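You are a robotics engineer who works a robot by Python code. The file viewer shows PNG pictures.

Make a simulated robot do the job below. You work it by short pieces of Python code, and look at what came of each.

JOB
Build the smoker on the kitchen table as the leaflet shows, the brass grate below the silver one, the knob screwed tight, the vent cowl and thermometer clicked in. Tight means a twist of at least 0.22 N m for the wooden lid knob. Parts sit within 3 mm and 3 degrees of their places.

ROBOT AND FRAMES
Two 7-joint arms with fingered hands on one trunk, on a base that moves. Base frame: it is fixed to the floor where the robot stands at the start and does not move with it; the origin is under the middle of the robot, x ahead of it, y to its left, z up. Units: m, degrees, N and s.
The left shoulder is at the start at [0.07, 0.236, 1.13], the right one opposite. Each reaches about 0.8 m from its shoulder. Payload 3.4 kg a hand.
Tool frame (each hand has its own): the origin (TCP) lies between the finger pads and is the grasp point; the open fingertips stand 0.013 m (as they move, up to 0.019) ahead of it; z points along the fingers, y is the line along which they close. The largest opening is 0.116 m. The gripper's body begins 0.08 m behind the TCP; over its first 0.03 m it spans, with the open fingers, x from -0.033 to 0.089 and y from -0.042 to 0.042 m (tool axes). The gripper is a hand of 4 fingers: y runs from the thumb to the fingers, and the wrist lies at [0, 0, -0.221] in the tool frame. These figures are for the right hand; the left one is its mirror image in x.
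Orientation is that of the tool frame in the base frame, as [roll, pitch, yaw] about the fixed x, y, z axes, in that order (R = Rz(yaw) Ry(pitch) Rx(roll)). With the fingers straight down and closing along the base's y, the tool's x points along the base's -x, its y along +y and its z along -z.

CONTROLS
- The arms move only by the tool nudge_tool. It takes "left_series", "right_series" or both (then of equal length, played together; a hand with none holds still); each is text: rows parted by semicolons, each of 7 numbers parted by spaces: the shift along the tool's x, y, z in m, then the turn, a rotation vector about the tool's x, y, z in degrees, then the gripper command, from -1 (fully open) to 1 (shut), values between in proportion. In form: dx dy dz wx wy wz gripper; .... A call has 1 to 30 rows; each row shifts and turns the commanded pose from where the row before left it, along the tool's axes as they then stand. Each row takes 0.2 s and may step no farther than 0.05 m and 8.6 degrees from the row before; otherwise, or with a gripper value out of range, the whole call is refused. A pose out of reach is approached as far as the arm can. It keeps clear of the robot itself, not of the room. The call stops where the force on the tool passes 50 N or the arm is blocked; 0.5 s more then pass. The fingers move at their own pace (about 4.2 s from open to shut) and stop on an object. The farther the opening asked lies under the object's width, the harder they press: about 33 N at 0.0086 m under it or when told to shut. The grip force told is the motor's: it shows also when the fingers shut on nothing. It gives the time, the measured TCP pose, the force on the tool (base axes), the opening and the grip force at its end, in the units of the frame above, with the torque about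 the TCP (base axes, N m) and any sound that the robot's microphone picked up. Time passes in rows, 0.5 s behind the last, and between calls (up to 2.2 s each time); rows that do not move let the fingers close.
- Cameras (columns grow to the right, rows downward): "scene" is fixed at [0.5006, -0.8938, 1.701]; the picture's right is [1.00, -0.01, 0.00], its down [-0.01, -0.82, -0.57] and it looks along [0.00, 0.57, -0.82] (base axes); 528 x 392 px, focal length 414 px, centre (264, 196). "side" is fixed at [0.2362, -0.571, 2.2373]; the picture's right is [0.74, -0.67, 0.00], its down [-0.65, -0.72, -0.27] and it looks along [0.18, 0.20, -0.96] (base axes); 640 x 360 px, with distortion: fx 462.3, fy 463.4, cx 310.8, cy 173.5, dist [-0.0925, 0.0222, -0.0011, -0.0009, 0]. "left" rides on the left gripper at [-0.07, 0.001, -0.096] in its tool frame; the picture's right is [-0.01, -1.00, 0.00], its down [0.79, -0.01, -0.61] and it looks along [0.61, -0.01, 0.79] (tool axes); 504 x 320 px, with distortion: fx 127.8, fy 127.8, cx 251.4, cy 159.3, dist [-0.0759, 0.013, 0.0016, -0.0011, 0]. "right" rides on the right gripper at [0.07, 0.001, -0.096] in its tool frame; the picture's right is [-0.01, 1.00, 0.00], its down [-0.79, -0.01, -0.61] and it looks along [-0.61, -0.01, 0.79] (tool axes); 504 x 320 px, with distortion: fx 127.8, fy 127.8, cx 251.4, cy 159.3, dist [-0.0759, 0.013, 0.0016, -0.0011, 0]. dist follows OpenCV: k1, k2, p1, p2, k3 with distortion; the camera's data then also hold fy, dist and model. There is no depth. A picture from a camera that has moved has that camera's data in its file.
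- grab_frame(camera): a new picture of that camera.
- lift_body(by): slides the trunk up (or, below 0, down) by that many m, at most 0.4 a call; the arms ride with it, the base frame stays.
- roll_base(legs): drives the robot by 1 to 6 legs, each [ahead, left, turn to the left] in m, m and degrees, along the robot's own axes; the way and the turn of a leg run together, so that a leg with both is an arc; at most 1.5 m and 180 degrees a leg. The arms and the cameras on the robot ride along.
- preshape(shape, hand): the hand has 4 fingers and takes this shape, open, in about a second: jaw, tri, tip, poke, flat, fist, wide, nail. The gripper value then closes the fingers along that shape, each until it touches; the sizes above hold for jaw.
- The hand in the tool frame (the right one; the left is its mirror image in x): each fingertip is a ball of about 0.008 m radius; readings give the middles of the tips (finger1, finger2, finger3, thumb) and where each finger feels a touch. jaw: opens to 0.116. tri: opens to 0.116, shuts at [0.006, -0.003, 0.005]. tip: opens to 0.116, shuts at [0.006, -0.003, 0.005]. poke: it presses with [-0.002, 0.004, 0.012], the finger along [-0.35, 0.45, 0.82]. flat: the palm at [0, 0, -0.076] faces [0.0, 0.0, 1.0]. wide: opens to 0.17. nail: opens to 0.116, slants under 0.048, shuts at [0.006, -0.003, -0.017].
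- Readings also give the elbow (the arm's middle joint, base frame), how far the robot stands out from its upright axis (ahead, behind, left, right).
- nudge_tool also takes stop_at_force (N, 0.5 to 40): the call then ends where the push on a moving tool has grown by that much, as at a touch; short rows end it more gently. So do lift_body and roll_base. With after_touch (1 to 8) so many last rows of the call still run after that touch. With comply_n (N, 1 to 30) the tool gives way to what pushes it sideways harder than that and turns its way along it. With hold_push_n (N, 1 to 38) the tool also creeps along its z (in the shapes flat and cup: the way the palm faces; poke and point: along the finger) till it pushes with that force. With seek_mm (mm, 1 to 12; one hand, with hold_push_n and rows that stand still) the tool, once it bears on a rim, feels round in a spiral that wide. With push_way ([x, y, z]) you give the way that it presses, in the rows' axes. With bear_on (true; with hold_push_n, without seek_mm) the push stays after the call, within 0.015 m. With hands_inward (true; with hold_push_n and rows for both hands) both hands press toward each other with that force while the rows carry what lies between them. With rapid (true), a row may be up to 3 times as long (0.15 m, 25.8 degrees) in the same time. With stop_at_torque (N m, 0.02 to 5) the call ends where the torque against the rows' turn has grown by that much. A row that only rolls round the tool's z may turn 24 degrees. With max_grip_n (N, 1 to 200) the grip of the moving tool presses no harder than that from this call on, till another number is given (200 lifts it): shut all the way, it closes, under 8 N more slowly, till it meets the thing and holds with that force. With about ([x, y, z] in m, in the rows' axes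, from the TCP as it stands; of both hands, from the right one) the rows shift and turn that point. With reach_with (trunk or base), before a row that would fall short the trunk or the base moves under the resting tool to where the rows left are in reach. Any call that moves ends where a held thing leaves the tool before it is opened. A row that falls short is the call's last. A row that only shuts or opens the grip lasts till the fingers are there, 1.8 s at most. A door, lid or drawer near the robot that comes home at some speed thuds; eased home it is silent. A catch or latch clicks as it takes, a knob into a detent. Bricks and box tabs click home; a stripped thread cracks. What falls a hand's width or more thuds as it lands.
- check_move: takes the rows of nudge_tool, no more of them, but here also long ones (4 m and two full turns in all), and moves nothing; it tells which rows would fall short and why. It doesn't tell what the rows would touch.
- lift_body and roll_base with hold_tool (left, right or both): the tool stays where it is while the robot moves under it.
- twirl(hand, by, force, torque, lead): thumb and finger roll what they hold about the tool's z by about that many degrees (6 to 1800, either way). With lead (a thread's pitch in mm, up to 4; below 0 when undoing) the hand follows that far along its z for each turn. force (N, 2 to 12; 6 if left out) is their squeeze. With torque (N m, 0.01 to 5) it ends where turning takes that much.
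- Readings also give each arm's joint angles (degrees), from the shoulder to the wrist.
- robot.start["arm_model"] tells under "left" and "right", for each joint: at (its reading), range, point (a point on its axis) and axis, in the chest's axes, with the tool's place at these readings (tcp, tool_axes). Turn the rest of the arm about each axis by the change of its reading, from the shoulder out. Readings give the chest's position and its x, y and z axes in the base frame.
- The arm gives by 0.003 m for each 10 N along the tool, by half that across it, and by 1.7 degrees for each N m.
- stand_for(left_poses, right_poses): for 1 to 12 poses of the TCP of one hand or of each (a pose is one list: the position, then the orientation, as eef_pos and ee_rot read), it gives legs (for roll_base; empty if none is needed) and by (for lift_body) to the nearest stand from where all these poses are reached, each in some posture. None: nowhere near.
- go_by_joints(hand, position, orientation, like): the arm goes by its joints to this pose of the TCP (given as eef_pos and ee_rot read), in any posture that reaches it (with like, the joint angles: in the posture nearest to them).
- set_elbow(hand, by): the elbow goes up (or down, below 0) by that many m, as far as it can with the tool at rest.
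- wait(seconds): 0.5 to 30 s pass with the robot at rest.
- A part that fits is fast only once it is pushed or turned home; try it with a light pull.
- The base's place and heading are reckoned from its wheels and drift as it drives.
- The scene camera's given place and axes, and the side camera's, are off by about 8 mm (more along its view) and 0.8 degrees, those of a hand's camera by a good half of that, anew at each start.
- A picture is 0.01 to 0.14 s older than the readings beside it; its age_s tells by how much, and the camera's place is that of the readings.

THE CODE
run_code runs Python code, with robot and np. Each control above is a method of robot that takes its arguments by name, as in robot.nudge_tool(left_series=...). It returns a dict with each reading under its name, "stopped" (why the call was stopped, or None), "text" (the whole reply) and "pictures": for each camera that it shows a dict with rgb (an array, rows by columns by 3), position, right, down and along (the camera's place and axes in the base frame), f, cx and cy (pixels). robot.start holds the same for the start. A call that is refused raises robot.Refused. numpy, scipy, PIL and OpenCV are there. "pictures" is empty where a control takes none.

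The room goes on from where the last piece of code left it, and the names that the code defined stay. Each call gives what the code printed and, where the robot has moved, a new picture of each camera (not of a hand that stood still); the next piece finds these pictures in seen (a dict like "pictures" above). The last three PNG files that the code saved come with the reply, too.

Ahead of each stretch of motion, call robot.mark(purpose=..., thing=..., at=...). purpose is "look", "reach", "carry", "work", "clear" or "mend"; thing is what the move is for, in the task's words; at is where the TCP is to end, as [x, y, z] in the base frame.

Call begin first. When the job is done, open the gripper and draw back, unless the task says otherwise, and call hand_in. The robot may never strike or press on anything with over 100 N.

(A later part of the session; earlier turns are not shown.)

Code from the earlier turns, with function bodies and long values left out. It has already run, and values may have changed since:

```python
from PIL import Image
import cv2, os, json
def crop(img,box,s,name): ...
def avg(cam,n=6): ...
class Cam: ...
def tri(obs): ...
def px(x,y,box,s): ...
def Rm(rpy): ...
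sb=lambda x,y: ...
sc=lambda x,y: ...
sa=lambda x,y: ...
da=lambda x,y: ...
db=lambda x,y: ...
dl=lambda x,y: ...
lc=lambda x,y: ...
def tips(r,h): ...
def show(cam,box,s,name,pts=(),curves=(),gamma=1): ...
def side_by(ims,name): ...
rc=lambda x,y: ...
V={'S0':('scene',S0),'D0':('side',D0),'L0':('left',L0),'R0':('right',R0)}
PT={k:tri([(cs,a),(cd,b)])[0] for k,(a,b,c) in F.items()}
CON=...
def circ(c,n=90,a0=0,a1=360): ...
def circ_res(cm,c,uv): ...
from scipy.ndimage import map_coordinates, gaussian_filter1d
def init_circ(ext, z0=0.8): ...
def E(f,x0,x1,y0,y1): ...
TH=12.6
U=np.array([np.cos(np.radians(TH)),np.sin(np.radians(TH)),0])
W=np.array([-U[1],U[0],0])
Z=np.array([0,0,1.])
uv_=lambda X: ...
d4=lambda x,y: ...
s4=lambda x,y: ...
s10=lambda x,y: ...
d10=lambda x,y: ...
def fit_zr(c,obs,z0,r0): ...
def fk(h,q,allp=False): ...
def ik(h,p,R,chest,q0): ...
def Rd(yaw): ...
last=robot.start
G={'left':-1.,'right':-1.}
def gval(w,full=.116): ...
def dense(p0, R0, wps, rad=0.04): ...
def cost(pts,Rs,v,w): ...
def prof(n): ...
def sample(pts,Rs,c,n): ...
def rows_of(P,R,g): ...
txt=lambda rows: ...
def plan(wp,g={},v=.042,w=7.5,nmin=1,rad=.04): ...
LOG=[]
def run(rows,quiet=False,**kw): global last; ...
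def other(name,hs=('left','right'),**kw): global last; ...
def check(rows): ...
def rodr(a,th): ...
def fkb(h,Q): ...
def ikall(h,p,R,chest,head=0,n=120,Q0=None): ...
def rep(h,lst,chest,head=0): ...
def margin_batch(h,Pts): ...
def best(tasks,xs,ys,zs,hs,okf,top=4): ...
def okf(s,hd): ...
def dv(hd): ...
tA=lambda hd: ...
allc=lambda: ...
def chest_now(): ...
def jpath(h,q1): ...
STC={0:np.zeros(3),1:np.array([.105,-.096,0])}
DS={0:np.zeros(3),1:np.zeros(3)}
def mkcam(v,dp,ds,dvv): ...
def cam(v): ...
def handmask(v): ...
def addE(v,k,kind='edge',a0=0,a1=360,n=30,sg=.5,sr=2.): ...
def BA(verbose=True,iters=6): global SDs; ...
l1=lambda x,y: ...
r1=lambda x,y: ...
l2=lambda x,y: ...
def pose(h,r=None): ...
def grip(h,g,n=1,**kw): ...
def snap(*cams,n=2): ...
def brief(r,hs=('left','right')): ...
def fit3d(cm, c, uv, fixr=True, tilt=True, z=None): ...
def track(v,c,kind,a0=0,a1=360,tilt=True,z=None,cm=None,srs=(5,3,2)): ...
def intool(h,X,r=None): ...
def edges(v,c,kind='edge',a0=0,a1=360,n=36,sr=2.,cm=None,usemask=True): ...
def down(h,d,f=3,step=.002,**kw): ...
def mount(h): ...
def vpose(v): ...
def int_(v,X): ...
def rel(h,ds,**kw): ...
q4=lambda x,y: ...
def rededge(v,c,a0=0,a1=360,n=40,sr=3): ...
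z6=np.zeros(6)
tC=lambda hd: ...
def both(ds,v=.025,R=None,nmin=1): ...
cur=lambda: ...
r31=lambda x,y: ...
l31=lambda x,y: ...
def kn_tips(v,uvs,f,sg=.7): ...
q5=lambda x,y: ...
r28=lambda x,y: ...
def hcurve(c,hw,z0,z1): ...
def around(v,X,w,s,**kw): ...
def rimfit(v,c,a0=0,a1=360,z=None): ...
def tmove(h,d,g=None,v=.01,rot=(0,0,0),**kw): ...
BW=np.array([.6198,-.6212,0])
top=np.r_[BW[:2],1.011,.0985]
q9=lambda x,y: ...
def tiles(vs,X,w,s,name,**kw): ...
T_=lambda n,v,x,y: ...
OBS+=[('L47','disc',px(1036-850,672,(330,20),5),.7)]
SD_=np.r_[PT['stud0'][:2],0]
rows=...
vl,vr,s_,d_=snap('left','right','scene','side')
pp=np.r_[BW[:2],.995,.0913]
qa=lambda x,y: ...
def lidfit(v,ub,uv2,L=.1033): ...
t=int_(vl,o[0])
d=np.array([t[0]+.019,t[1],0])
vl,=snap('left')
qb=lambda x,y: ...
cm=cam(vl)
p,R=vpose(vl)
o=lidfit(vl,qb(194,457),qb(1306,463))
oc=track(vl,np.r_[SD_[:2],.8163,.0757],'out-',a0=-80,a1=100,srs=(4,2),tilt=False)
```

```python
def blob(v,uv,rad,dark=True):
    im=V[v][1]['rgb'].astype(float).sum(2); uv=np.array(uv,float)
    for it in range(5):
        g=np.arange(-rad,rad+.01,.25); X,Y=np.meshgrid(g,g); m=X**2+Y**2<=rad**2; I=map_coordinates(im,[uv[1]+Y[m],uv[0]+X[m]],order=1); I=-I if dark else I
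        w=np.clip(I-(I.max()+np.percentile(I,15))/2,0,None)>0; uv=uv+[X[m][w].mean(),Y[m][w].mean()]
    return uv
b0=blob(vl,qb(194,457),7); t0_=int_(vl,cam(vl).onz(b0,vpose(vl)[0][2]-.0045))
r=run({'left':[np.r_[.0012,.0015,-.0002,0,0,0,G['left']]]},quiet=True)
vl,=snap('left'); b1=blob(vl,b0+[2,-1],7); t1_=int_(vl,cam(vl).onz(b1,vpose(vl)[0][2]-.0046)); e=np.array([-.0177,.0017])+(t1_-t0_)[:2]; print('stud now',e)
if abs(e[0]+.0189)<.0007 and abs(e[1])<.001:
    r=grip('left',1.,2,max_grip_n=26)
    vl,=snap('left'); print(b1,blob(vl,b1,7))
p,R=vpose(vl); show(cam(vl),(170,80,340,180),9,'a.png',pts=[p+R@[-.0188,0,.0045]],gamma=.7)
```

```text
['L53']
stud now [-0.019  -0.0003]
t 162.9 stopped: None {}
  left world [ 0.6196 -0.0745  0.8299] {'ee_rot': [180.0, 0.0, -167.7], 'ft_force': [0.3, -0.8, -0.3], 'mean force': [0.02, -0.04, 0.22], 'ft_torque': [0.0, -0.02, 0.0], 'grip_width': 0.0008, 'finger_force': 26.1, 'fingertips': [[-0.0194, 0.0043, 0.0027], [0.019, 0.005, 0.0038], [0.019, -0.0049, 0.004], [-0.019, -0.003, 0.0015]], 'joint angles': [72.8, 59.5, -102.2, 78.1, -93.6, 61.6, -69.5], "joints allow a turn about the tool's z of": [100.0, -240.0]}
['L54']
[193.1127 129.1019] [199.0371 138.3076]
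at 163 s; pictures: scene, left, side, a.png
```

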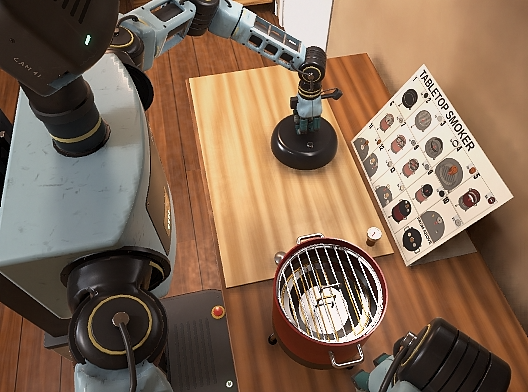

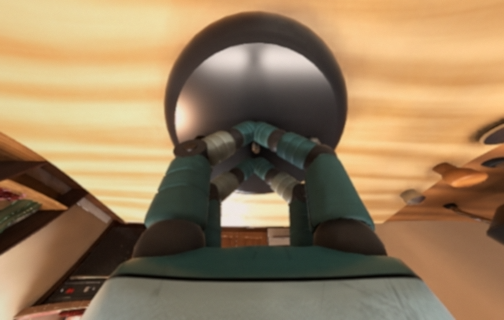

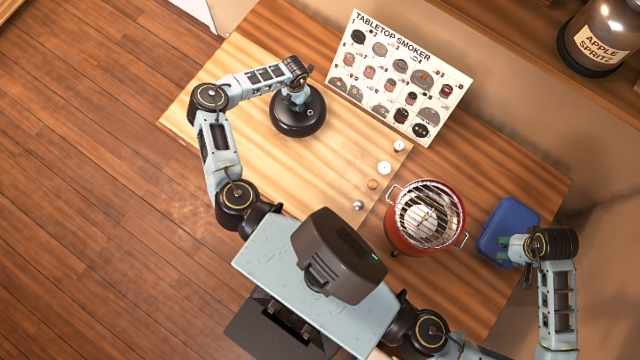

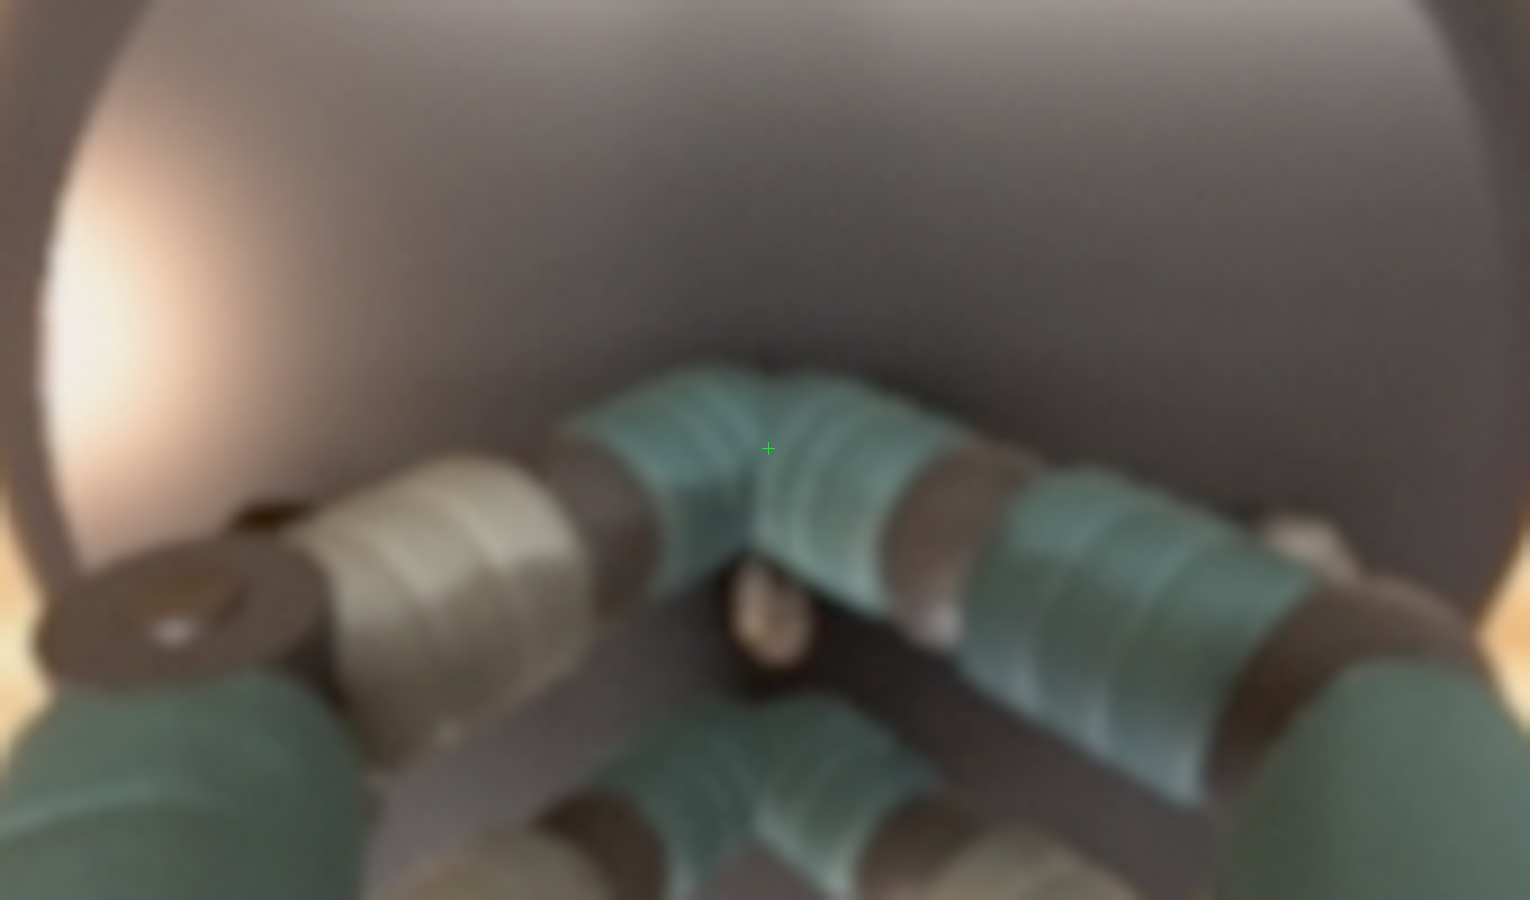

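```python
oc=track(vl,np.r_[(SD_-U*.016)[:2],.8163,.0757],'out-',a0=-80,a1=100,srs=(8,4,2),tilt=False); print(oc,uv_(oc[0]))
LD=np.r_[oc[0][:2],0]+U*.0008
# lid profile: largest radius at each height that stays inside the silhouettes of the earlier pictures
def lidmask(v):
    im=V[v][1]['rgb'].astype(float); return im[...,0]-im[...,2]
for z in np.arange(.76,.822,.005):
    o=[]
    for v,a0,a1 in [('S17',150,400),('D17',170,300),('R17',130,200),('R19',100,200),('R3',170,210),('L47',-75,-40),('L33',-160,-100),('R29',160,290),('L51',-70,-30)]:
        m=lidmask(v); c=cam(v); rr=np.arange(.07,.125,.0005)
        f=[np.percentile(map_coordinates(m,c.proj(circ([SD_[0],SD_[1],z,q],30,a0,a1)).T[::-1],order=1,mode='nearest'),70) for q in rr]
        o.append(rr[np.argmax(np.array(f)>45)] if max(f)>45 else np.nan)
    print(round(z,3),np.array(o))
```

```text
(array([ 0.6189, -0.0772,  0.8155]), array([ 0., -0.]), np.float64(0.06126408283800566)) [ 0.5871 -0.2103  0.8155]
0.76 [0.0945 0.0935 0.0935 0.0915 0.094  0.0985 0.093  0.096  0.111 ]
0.765 [0.0975 0.095  0.0945 0.0945 0.0995 0.103  0.095  0.096  0.1085]
0.77 [0.0985 0.0965 0.0955 0.0955 0.1055 0.107  0.096  0.0965 0.1065]
0.775 [0.0985 0.098  0.096  0.097  0.111  0.1115 0.0975 0.096  0.104 ]
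0.78 [0.098  0.099  0.097  0.0975 0.117  0.116  0.098  0.096  0.102 ]
0.785 [0.0975 0.1    0.0975 0.0975 0.1225 0.1205 0.099  0.0955 0.0995]
0.79 [0.0965 0.101  0.0985 0.099     nan 0.1245 0.0995 0.0945 0.097 ]
0.795 [0.095  0.102  0.0995 0.099     nan    nan 0.1005 0.0935 0.095 ]
0.8 [0.0935 0.103  0.1005 0.098     nan    nan 0.101  0.0915 0.0925]
0.805 [0.092  0.104  0.1015 0.0935    nan    nan 0.101  0.0895 0.09  ]
0.81 [0.091  0.105  0.102  0.0895    nan    nan 0.0715 0.086  0.087 ]
0.815 [0.0895 0.106  0.103  0.082     nan    nan 0.075  0.082  0.0845]
0.82 [0.088  0.107  0.1035 0.0715    nan    nan 0.08   0.078  0.0815]
at 163 s; pictures: none, as the robot has not moved
```

```python
R90=Rd(TH+90)
robot.mark(purpose='mend',thing='lid',at=list(LD+W*.1204+[0,0,.7815]))
p,R=pose('left')
rows=plan({'left':[(p+[0,0,.03],R,.012),(LD+W*.09+[0,0,.86],None,.04),(LD+W*.129+[0,0,.835],R90)]},{'left':gval(.03)},v=.025); check(rows)
r=run(rows); assert not r['stopped']
ch,hd=chest_now(); ch2=ch+W*.34
rep('right',[('lid R',LD-W*.128+[0,0,.7815],TH+90),('up',LD-W*.12+[0,0,1.05],TH+90)],ch2,hd); rep('left',[('lid L',LD+W*.128+[0,0,.7815],TH+90)],ch2,hd)
rep('right',[('bowl R',BW-W*.12+[0,0,1.03],TH+90)],ch,hd); rep('left',[('bowl L',BW+W*.12+[0,0,1.03],TH+90)],ch,hd); print(uv_(ch),uv_(ch2))
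```

```text
16 rows: every row is in reach
left fingertips at the last pose, as now bent (base frame): [[0.583, 0.066, 0.832], [0.59, 0.029, 0.831], [0.6, 0.031, 0.831], [0.589, 0.067, 0.833]]
t 166.6 stopped: None {}
  left world [0.5909 0.0498 0.8345] {'ee_rot': [-179.9, -0.1, -77.2], 'ft_force': [-0.4, -1.0, -0.1], 'ft_torque': [0.0, -0.01, -0.06], 'grip_width': 0.0305, 'finger_force': 0.0, 'fingertips': [[-0.0187, 0.0231, 0.0039], [0.0184, 0.0236, 0.0033], [0.0186, -0.0233, 0.004], [-0.018, -0.0225, 0.0047]], 'joint angles': [68.4, 61.3, -96.2, 56.3, -84.4, 63.1, -5.2], "joints allow a turn about the tool's z of": [160.0, -180.0]}
lid R      | m 41 [  58   18  -88   68 -116   71   53] ez 1.11 | none
up         | m 37 [ 108   24 -110   90  -73   78   61] ez 1.33 | none
lid L      | m 43 [  53   32  -81   76 -118   72   46] ez 1.11 | none
bowl R     | m 15 [ 125   72 -128  129  -84   80   53] ez 1.30 | m 15 [-26 129  17 129 -69  58  47] ez 1.40
bowl L     | m 36 [ 105   13 -104  105  -78   76   89] ez 1.32 | none
[ 0.1009 -0.5956  1.2517] [ 0.1009 -0.2556  1.2517]
at 167 s; pictures: scene, left, side
```

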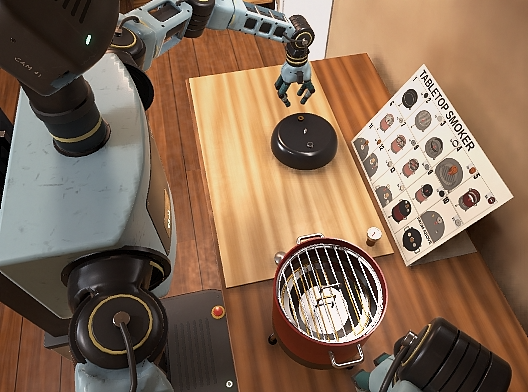

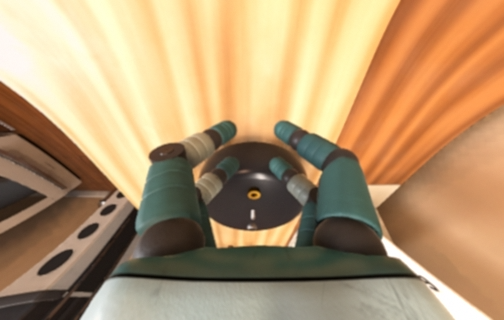

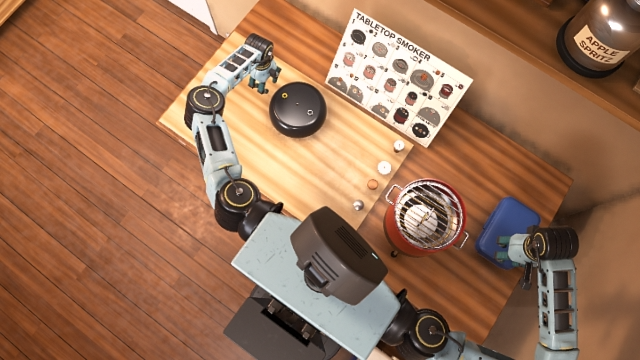

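```python
vl0,s0_,d0_=snap('left','scene','side')
robot.mark(purpose='reach',thing='lid',at=list(LD-W*.1204+[0,0,.7815]))
r=other('roll_base',legs=[[0,0.32,0]],hold_tool='left')
STAND=3; STC[3]=np.r_[last['robot x, y, heading'][:2],0]; DS[3]=DS[2].copy(); print(last['robot x, y, heading'],last['right_elbow'])
vl,vr=snap('left','right')
p,R=pose('right')
rows=plan({'right':[(LD-W*.16+[0,0,1.05],None,.12),(LD-W*.131+[0,0,.835],R90)]},{'right':gval(.03,.17)},v=.035); check(rows)
```

```text
['L55', 'S55', 'D55']
t 173.6 stopped: None {}
  left world [0.5892 0.0512 0.8343] {'ee_rot': [-179.9, 0.0, -77.1], 'ft_force': [0.6, 0.8, 0.5], 'ft_torque': [0.0, 0.01, 0.01], 'grip_width': 0.0305, 'finger_force': 0.0, 'fingertips': [[-0.0187, 0.0231, 0.0039], [0.0184, 0.0236, 0.0033], [0.0186, -0.0233, 0.004], [-0.018, -0.0225, 0.0047]], 'joint angles': [73.9, 40.6, -102.7, 87.2, -102.2, 66.5, 51.0]}
  right world [ 0.5953 -0.5069  1.1094] {'ee_rot': [179.9, 0.1, -147.2], 'ft_force': [-0.5, 0.0, 0.4], 'ft_torque': [0.03, 0.02, -0.01], 'grip_width': 0.0194, 'finger_force': 0.0, 'fingertips': [[0.0191, 0.017, 0.0043], [-0.0191, 0.0165, 0.0049], [-0.0185, -0.0172, 0.0037], [0.0185, -0.0169, 0.004]], 'joint angles': [72.5, 85.5, -56.5, 122.9, -82.4, 104.0, 107.6]}
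[0.1582, -0.2445, 12.4] [0.3806, -0.7136, 1.2542]
['L56', 'R56']
16 rows: every row is in reach
right fingertips at the last pose, as now bent (base frame): [[0.634, -0.226, 0.831], [0.626, -0.189, 0.829], [0.659, -0.182, 0.831], [0.667, -0.219, 0.831]]
at 174 s; pictures: scene, right, side
```

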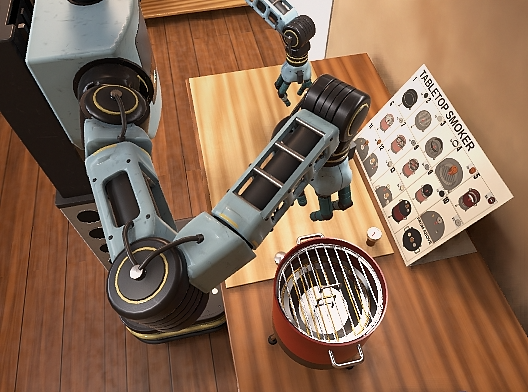

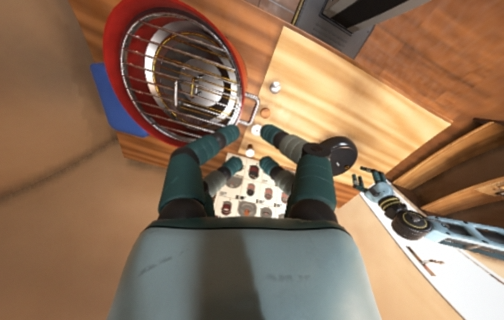

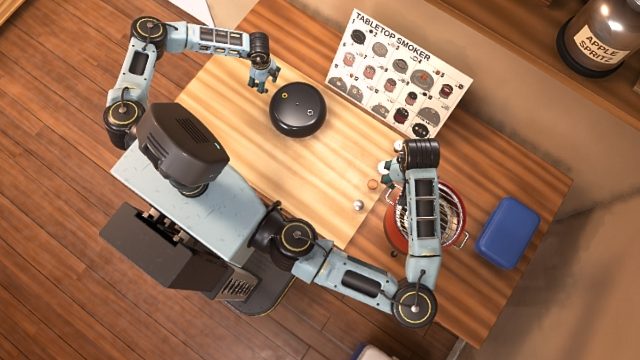

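```python
r=run(rows); print(last['right_elbow'],uv_(np.array(last['right_elbow'])))
vl,vr,s_,d_=snap('left','right','scene','side')
lc_=lambda c,dz=0:[circ(np.r_[c[:2],.8157+dz,.0757],40),circ(np.r_[c[:2],.772+dz,.097],60),circ(np.r_[(c[:3]+W*.0517)[:2],.8243+dz,.0095],12),circ(np.r_[(c[:3]-W*.0517)[:2],.8243+dz,.0095],12)]
side_by([show(cam(vl),(190,125,320,240),7,None,curves=lc_(LD),gamma=.6),show(cam(vr),(185,125,315,240),7,None,curves=lc_(LD),gamma=.6)],'a.png')
side_by([show(cam('S55'),(260,100,350,180),9,None,curves=lc_(LD),gamma=.6),show(cam('D55'),(258,70,338,150),9,None,curves=lc_(LD),gamma=.6)],'b.png')
```

```text
t 177.3 stopped: None {}
  right world [ 0.6479 -0.2045  0.8358] {'ee_rot': [179.9, -0.4, -77.6], 'ft_force': [0.9, -0.4, 0.4], 'ft_torque': [0.0, 0.03, 0.0], 'grip_width': 0.0311, 'finger_force': 0.0, 'fingertips': [[0.0185, 0.023, 0.0049], [-0.0182, 0.023, 0.0044], [-0.0186, -0.0232, 0.004], [0.0187, -0.0237, 0.004]], 'joint angles': [63.3, 20.2, -87.8, 77.0, -113.3, 78.0, 58.9], "joints allow a turn about the tool's z of": [120.0, -230.0]}
[0.5269, -0.474, 1.1347] [ 0.4108 -0.5775  1.1347]
['L57', 'R57', 'S57', 'D57']
at 177 s; pictures: scene, right, side, a.png, b.png
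```

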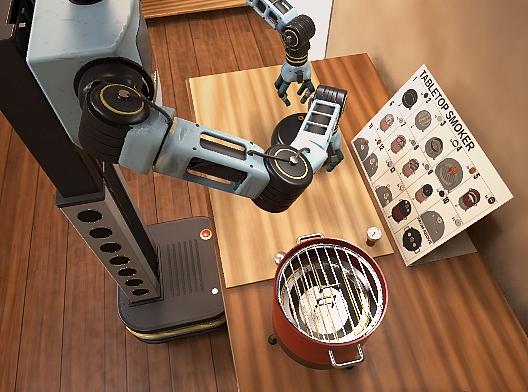

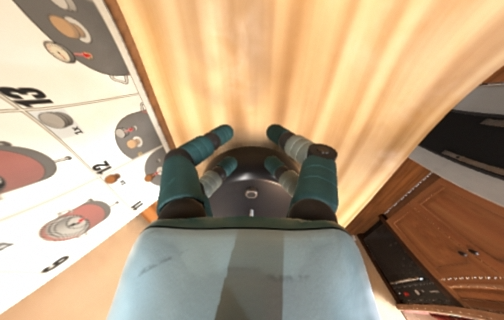

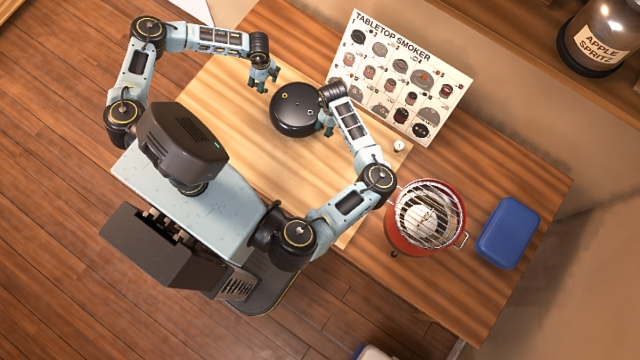

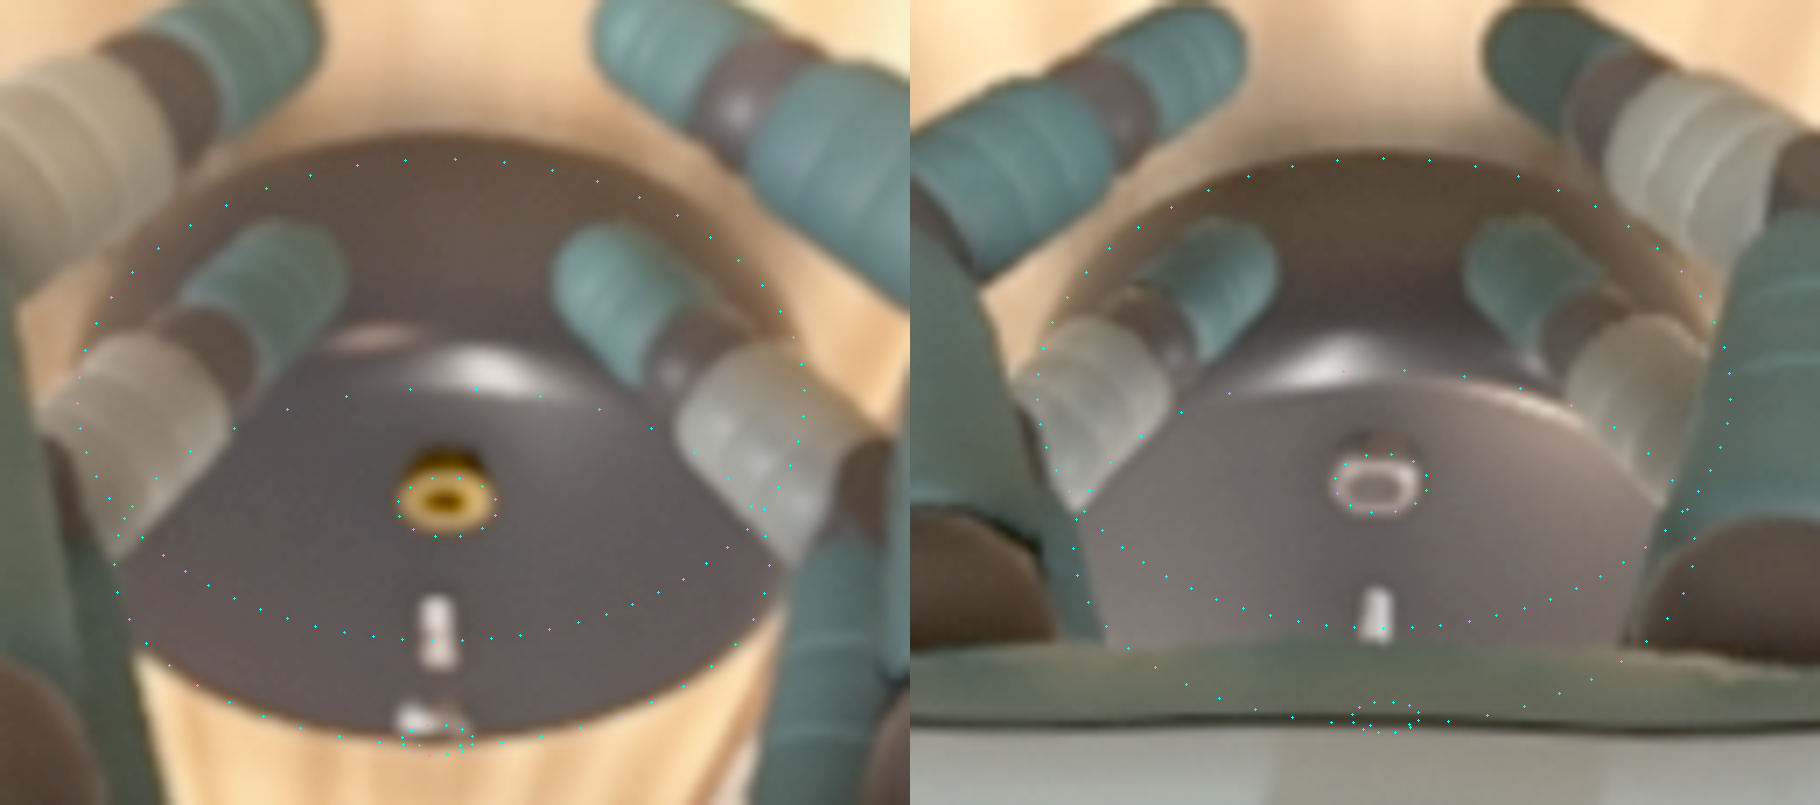

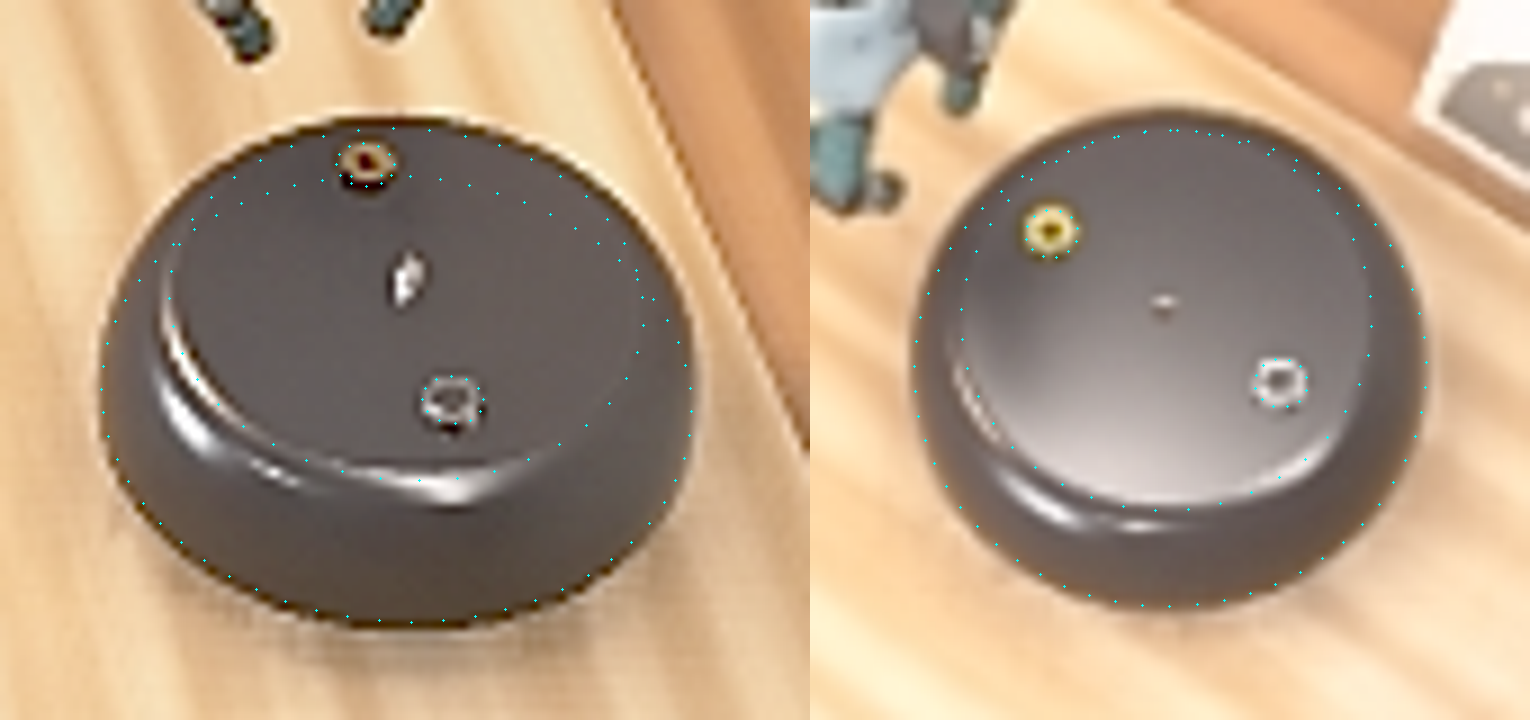

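```python
PT['bs2']=LD+W*.0517+Z*.8243;PT['vs2']=LD-W*.0517+Z*.8243;PT['st2']=LD+Z*.8163
fl=lambda x,y:px(x,y,(190,125),7); fr=lambda x,y:px(x-910,y,(185,125),7)
OBS+=[('L57','bs2',fl(445,501),.4),('L57','st2',fl(436,605),.5),('R57','vs2',fr(1373,487),.4),('R57','st2',fr(1377,596),.5),('S55','bs2',px(366,162,(260,100),9),.3),('S55','vs2',px(451,399,(260,100),9),.3),('D55','bs2',px(1050-810,230,(258,70),9),.3),('D55','vs2',px(1279-810,381,(258,70),9),.3)]
CON.append(lambda P,C:[(P['bs2'][2]-P['brass_sock'][2])/.0002,(P['vs2'][2]-P['vent_sock'][2])/.0002,(P['st2'][2]-P['stud0'][2])/.0002,*((P['st2']-(P['bs2']+P['vs2'])/2)[:2]/.0002)])
OBS+=[('R56','board_nr',np.array([283.,24.]),1.)]
BA(False,4); print(DS,PT['bs2'],PT['vs2'],PT['st2'],np.degrees(np.arctan2(*((PT['bs2']-PT['vs2'])[:2]*[-1,1]))))
print(int_('L57',PT['st2']),int_('R57',PT['st2']),intool('left',PT['st2']),intool('right',PT['st2']))
# rectify leaflet from this view
def rect(v,name,x0=0,x1=1,y0=0,y1=1,Wd=1400):
    a,b,c=PT['leaf_tl'],PT['leaf_tr'],PT['leaf_bl']; Hh=int(Wd*.7*(y1-y0)/(x1-x0)); X,Y=np.meshgrid(np.linspace(x0,x1,Wd),np.linspace(y0,y1,Hh))
    uv=cam(v).proj(a+X[...,None]*(b-a)+Y[...,None]*(c-a)).astype(np.float32); Image.fromarray(cv2.remap(V[v][1]['rgb'],uv[...,0],uv[...,1],cv2.INTER_CUBIC)).save(name)
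rect('R57','a.png',0,.65,.38,1)
```

```text
{0: array([-0., -0., -0.]), 1: array([-0.0013,  0.0011,  0.0007]), 2: array([0.0008, 0.0005, 0.0003]), 3: array([ 0.0006,  0.0006, -0.0012])} [ 0.6085 -0.025   0.8243] [ 0.631  -0.1264  0.8241] [ 0.6197 -0.0757  0.8163] 12.521474980653611
[ 0.1304 -0.0002  0.0183] [-0.1318  0.0005  0.0171] [0.1315 0.0005 0.019 ] [-0.1324 -0.0001  0.0186]
at 177 s; pictures: a.png
```

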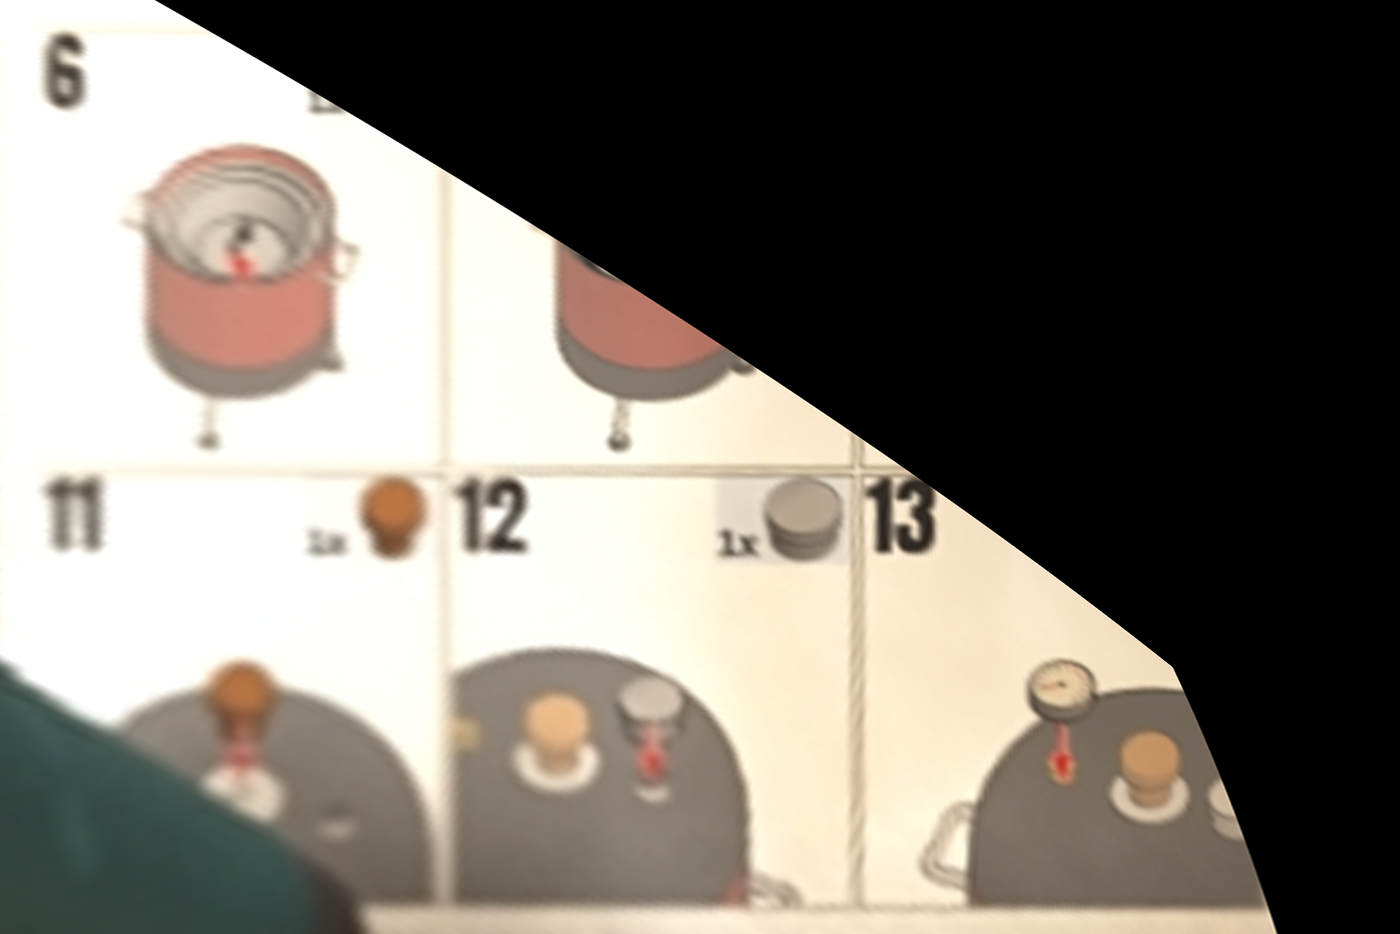

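```python
LD=np.r_[PT['st2'][:2],0]
r=run(plan({'left':[(LD+W*.1245+[0,0,.7815],R90)],'right':[(LD-W*.1245+[0,0,.782],R90)]},v=.016))
assert not r['stopped']
zz=lambda n:{h:[np.r_[z6,G[h]]]*n for h in('left','right')}
r=run(zz(6),hold_push_n=12,hands_inward=True,about=[-.1245,0,0])
print(r['text'][:400])
vl,vr,s_,d_=snap('left','right','scene','side')
side_by([show(cam(vl),(180,105,330,230),6,None,curves=lc_(LD),gamma=.6),show(cam(vr),(175,105,325,230),6,None,curves=lc_(LD),gamma=.6)],'a.png')
```

```text
t 179.0 stopped: None {}
  left world [0.5912 0.0455 0.78  ] {'ee_rot': [180.0, 0.0, -77.1], 'ft_force': [-0.4, 0.1, -0.3], 'ft_torque': [0.01, 0.0, -0.02], 'grip_width': 0.0305, 'finger_force': 0.2, 'fingertips': [[-0.0187, 0.0231, 0.0039], [0.0184, 0.0236, 0.0033], [0.0186, -0.0233, 0.004], [-0.018, -0.0225, 0.0047]], 'joint angles': [68.0, 35.3, -103.8, 78.7, -104.3, 60.9, 49.8], "joints allow a turn about the tool's z of": [220.0, -120.0]}
  right world [ 0.6463 -0.1957  0.7807] {'ee_rot': [179.9, 0.0, -77.1], 'ft_force': [0.9, 1.1, 0.2], 'ft_torque': [0.01, 0.01, -0.01], 'grip_width': 0.0311, 'finger_force': 0.0, 'fingertips': [[0.0185, 0.023, 0.0049], [-0.0182, 0.023, 0.0044], [-0.0186, -0.0232, 0.004], [0.0187, -0.0237, 0.004]], 'joint angles': [58.9, 14.7, -89.7, 66.4, -115.4, 71.3, 55.3], "joints allow a turn about the tool's z of": [120.0, -230.0]}
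t 180.4 stopped: None {}
  left world [0.5921 0.0422 0.7795] {'ee_rot': [-179.9, 0.5, -77.0], 'ft_force': [-2.5, 11.6, 1.4], 'mean force': [-1.83, 8.27, 0.59], 'ft_torque': [0.01, -0.02, -0.04], 'grip_width': 0.0297, 'finger_force': 0.2, 'fingertips': [[-0.0187, 0.0231, 0.0039], [0.0184, 0.0236, 0.0033], [0.0188, -0.0234, 0.0051], [-0.018, -0.0225, 0.0047]], 'touch': [None, [0.0242, 0.0218, 0.0043], [0.0243, -0.0226, 0.0045], None], 'joint angles': [68.0, 34.6, -103.8, 78.5, -104.7, 61.4, 50.7], "joints allow a turn about the tool's z of": [220.0, -120.0]}
  right world [ 0.646  -0.1918  0.7799] {'ee_rot': [-179.9, -0.3, -77.3], 'ft_force': [1.5, -11.1, 0.9], 'mean force': [1.68, -8.14, 0.78], 'ft_torque': [-0.01, -0.05, 0.0], 'grip_width': 0.0309, 'finger_force': 0.1, 'fingertips': [[0.0185, 0.023, 0.0049], [-0.0182, 0.023, 0.0044], [-0.0192, -0.0224, 0.005], [0.0187, -0.0237, 0.004]], 'touch': [None, [-0.0239, 0.0232, 0.0052], [-0.0241, -0.0217, 0.0061], None], 'joint angles': [59.0, 13.6, -89.8, 65.3, -115.6, 71.6, 55.6], "joints allow a turn about the tool's z of": [120.0, -230.0]}
clock: 180.4
left_eef_pos: [0.5911, 0.0421, 0.7795]
left_ee_rot: [-179.9, 0.5, -77.0]
left_ft_force: [-2.5, 11.6, 1.4]
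left_mean force: [-1.83, 8.27, 0.59]
left_ft_torque: [0.01, -0.02, -0.04]
left_grip_width: 0.0297
left_finger_force: 0.2
left_shape: jaw
left_fingertips: [[-0.0187, 0.0231, 0.0039], [0.0184, 0.0236, 0.0033], [0.0188, -0.0234, 0.0051], [-0.018, -0.0225, 0.0047]]
left_touch: [-, [0.
['L58', 'R58', 'S58', 'D58']
at 180 s; pictures: scene, right, left, side, a.png
```

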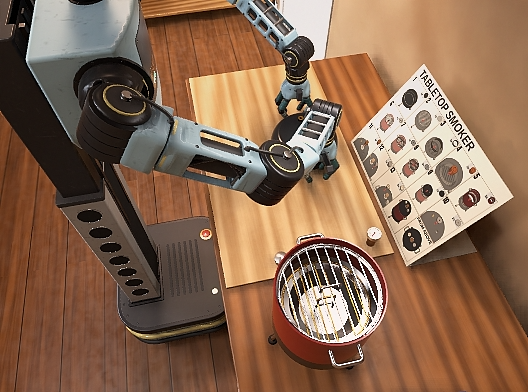

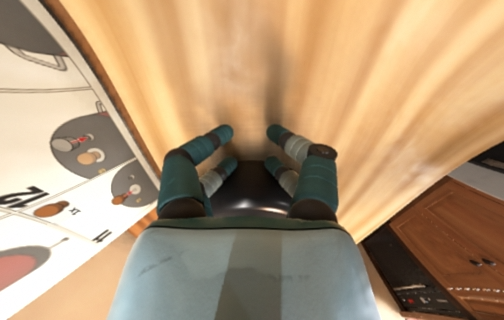

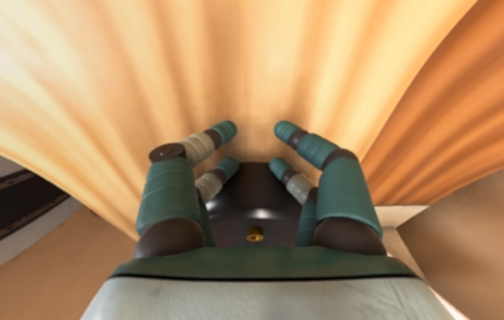

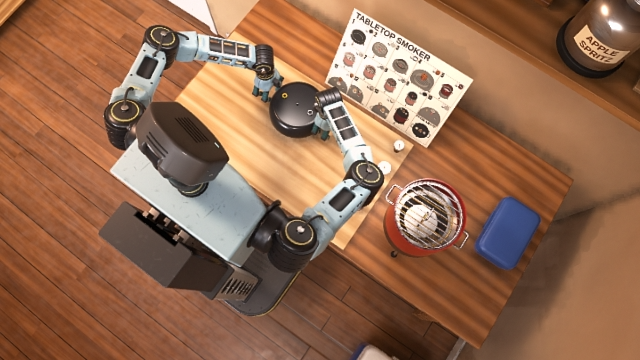

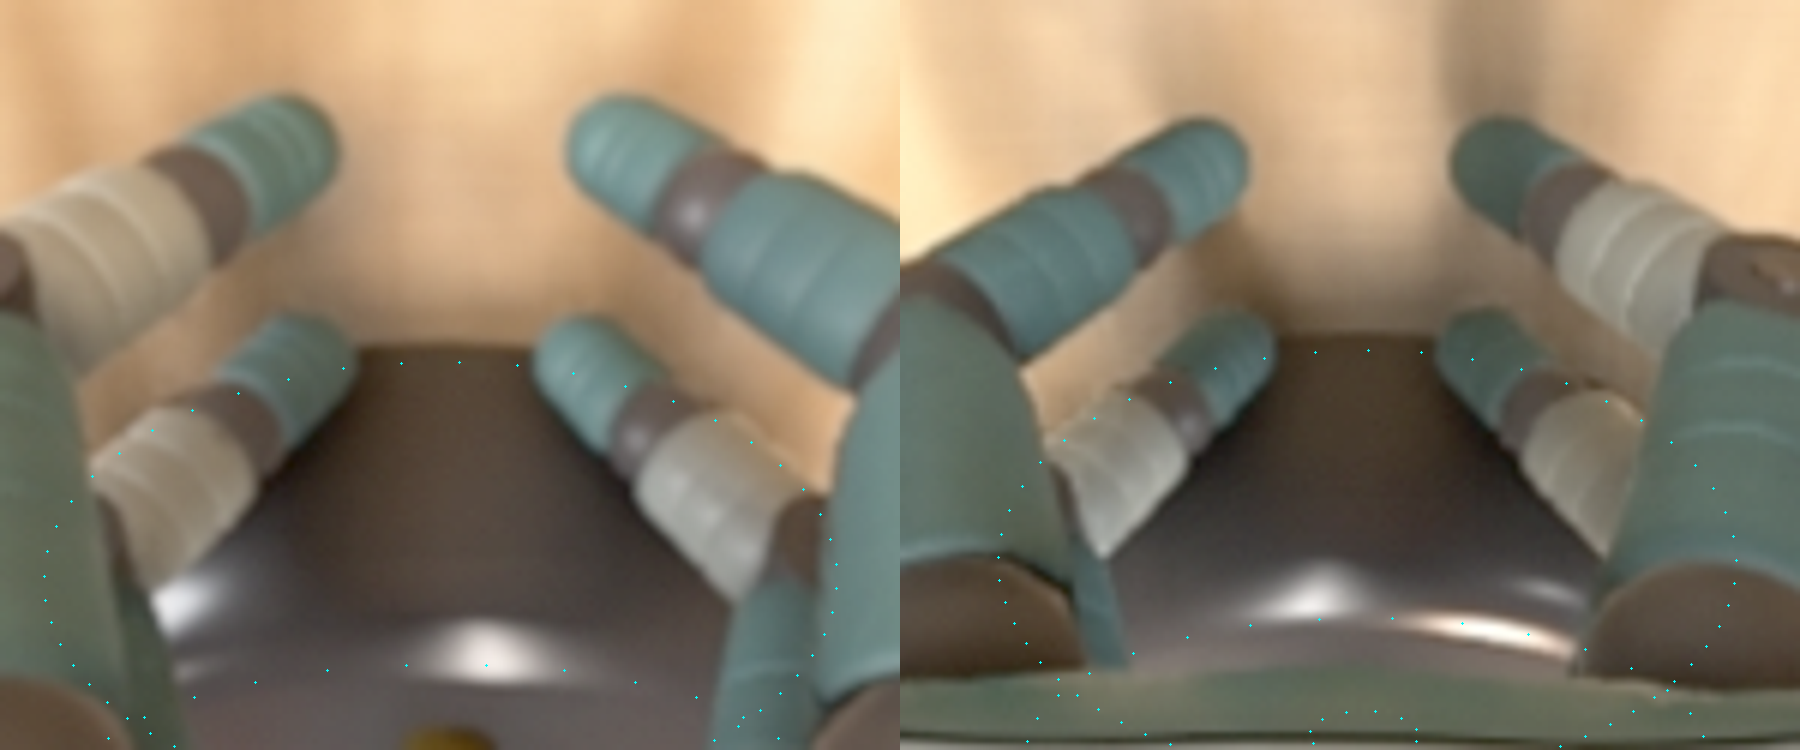

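```python
HP=dict(hold_push_n=15,hands_inward=True,about=[-.12,0,0])
robot.mark(purpose='carry',thing='lid',at=list(BW-W*.12+[0,0,1.022]))
r=run(both([(0,0,.025)],v=.008,R=R90),**HP)
vl,vr,s_,d_=snap('left','right','scene','side')
side_by([show(cam(vl),(180,105,330,250),6,None,curves=lc_(LD,.025),gamma=.6),show(cam(vr),(175,105,325,250),6,None,curves=lc_(LD,.025),gamma=.6)],'a.png')
print(blob('L58',[255,236],3),blob(vl,[255,236],3))
```

```text
t 182.3 stopped: None {}
  left world [0.5914 0.0411 0.8022] {'ee_rot': [-180.0, 0.6, -76.9], 'ft_force': [-3.8, 15.3, -1.3], 'ft_torque': [0.12, -0.04, -0.02], 'grip_width': 0.0303, 'finger_force': 0.2, 'fingertips': [[-0.0187, 0.0231, 0.0039], [0.0184, 0.0236, 0.0033], [0.0187, -0.0228, 0.0034], [-0.018, -0.0225, 0.0047]], 'touch': [None, [0.0244, 0.0222, 0.0048], [0.0243, -0.0225, 0.0048], None], 'joint angles': [70.4, 36.7, -103.1, 82.8, -104.5, 64.3, 52.1], "joints allow a turn about the tool's z of": [220.0, -120.0]}
  right world [ 0.6465 -0.1912  0.8042] {'ee_rot': [179.9, -0.6, -77.3], 'ft_force': [3.3, -15.1, -1.8], 'ft_torque': [-0.12, 0.0, -0.01], 'grip_width': 0.0305, 'finger_force': 0.0, 'fingertips': [[0.0185, 0.023, 0.0049], [-0.0182, 0.023, 0.0044], [-0.0192, -0.0224, 0.005], [0.0187, -0.0237, 0.004]], 'touch': [None, [-0.0242, 0.0231, 0.0061], [-0.0242, -0.023, 0.0058], None], 'joint angles': [61.0, 15.3, -89.1, 69.7, -114.9, 74.8, 57.3], "joints allow a turn about the tool's z of": [120.0, -230.0]}
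['L59', 'R59', 'S59', 'D59']
[252.7734 237.1531] [252.9397 236.9094]
at 182 s; pictures: scene, right, left, side, a.png
```

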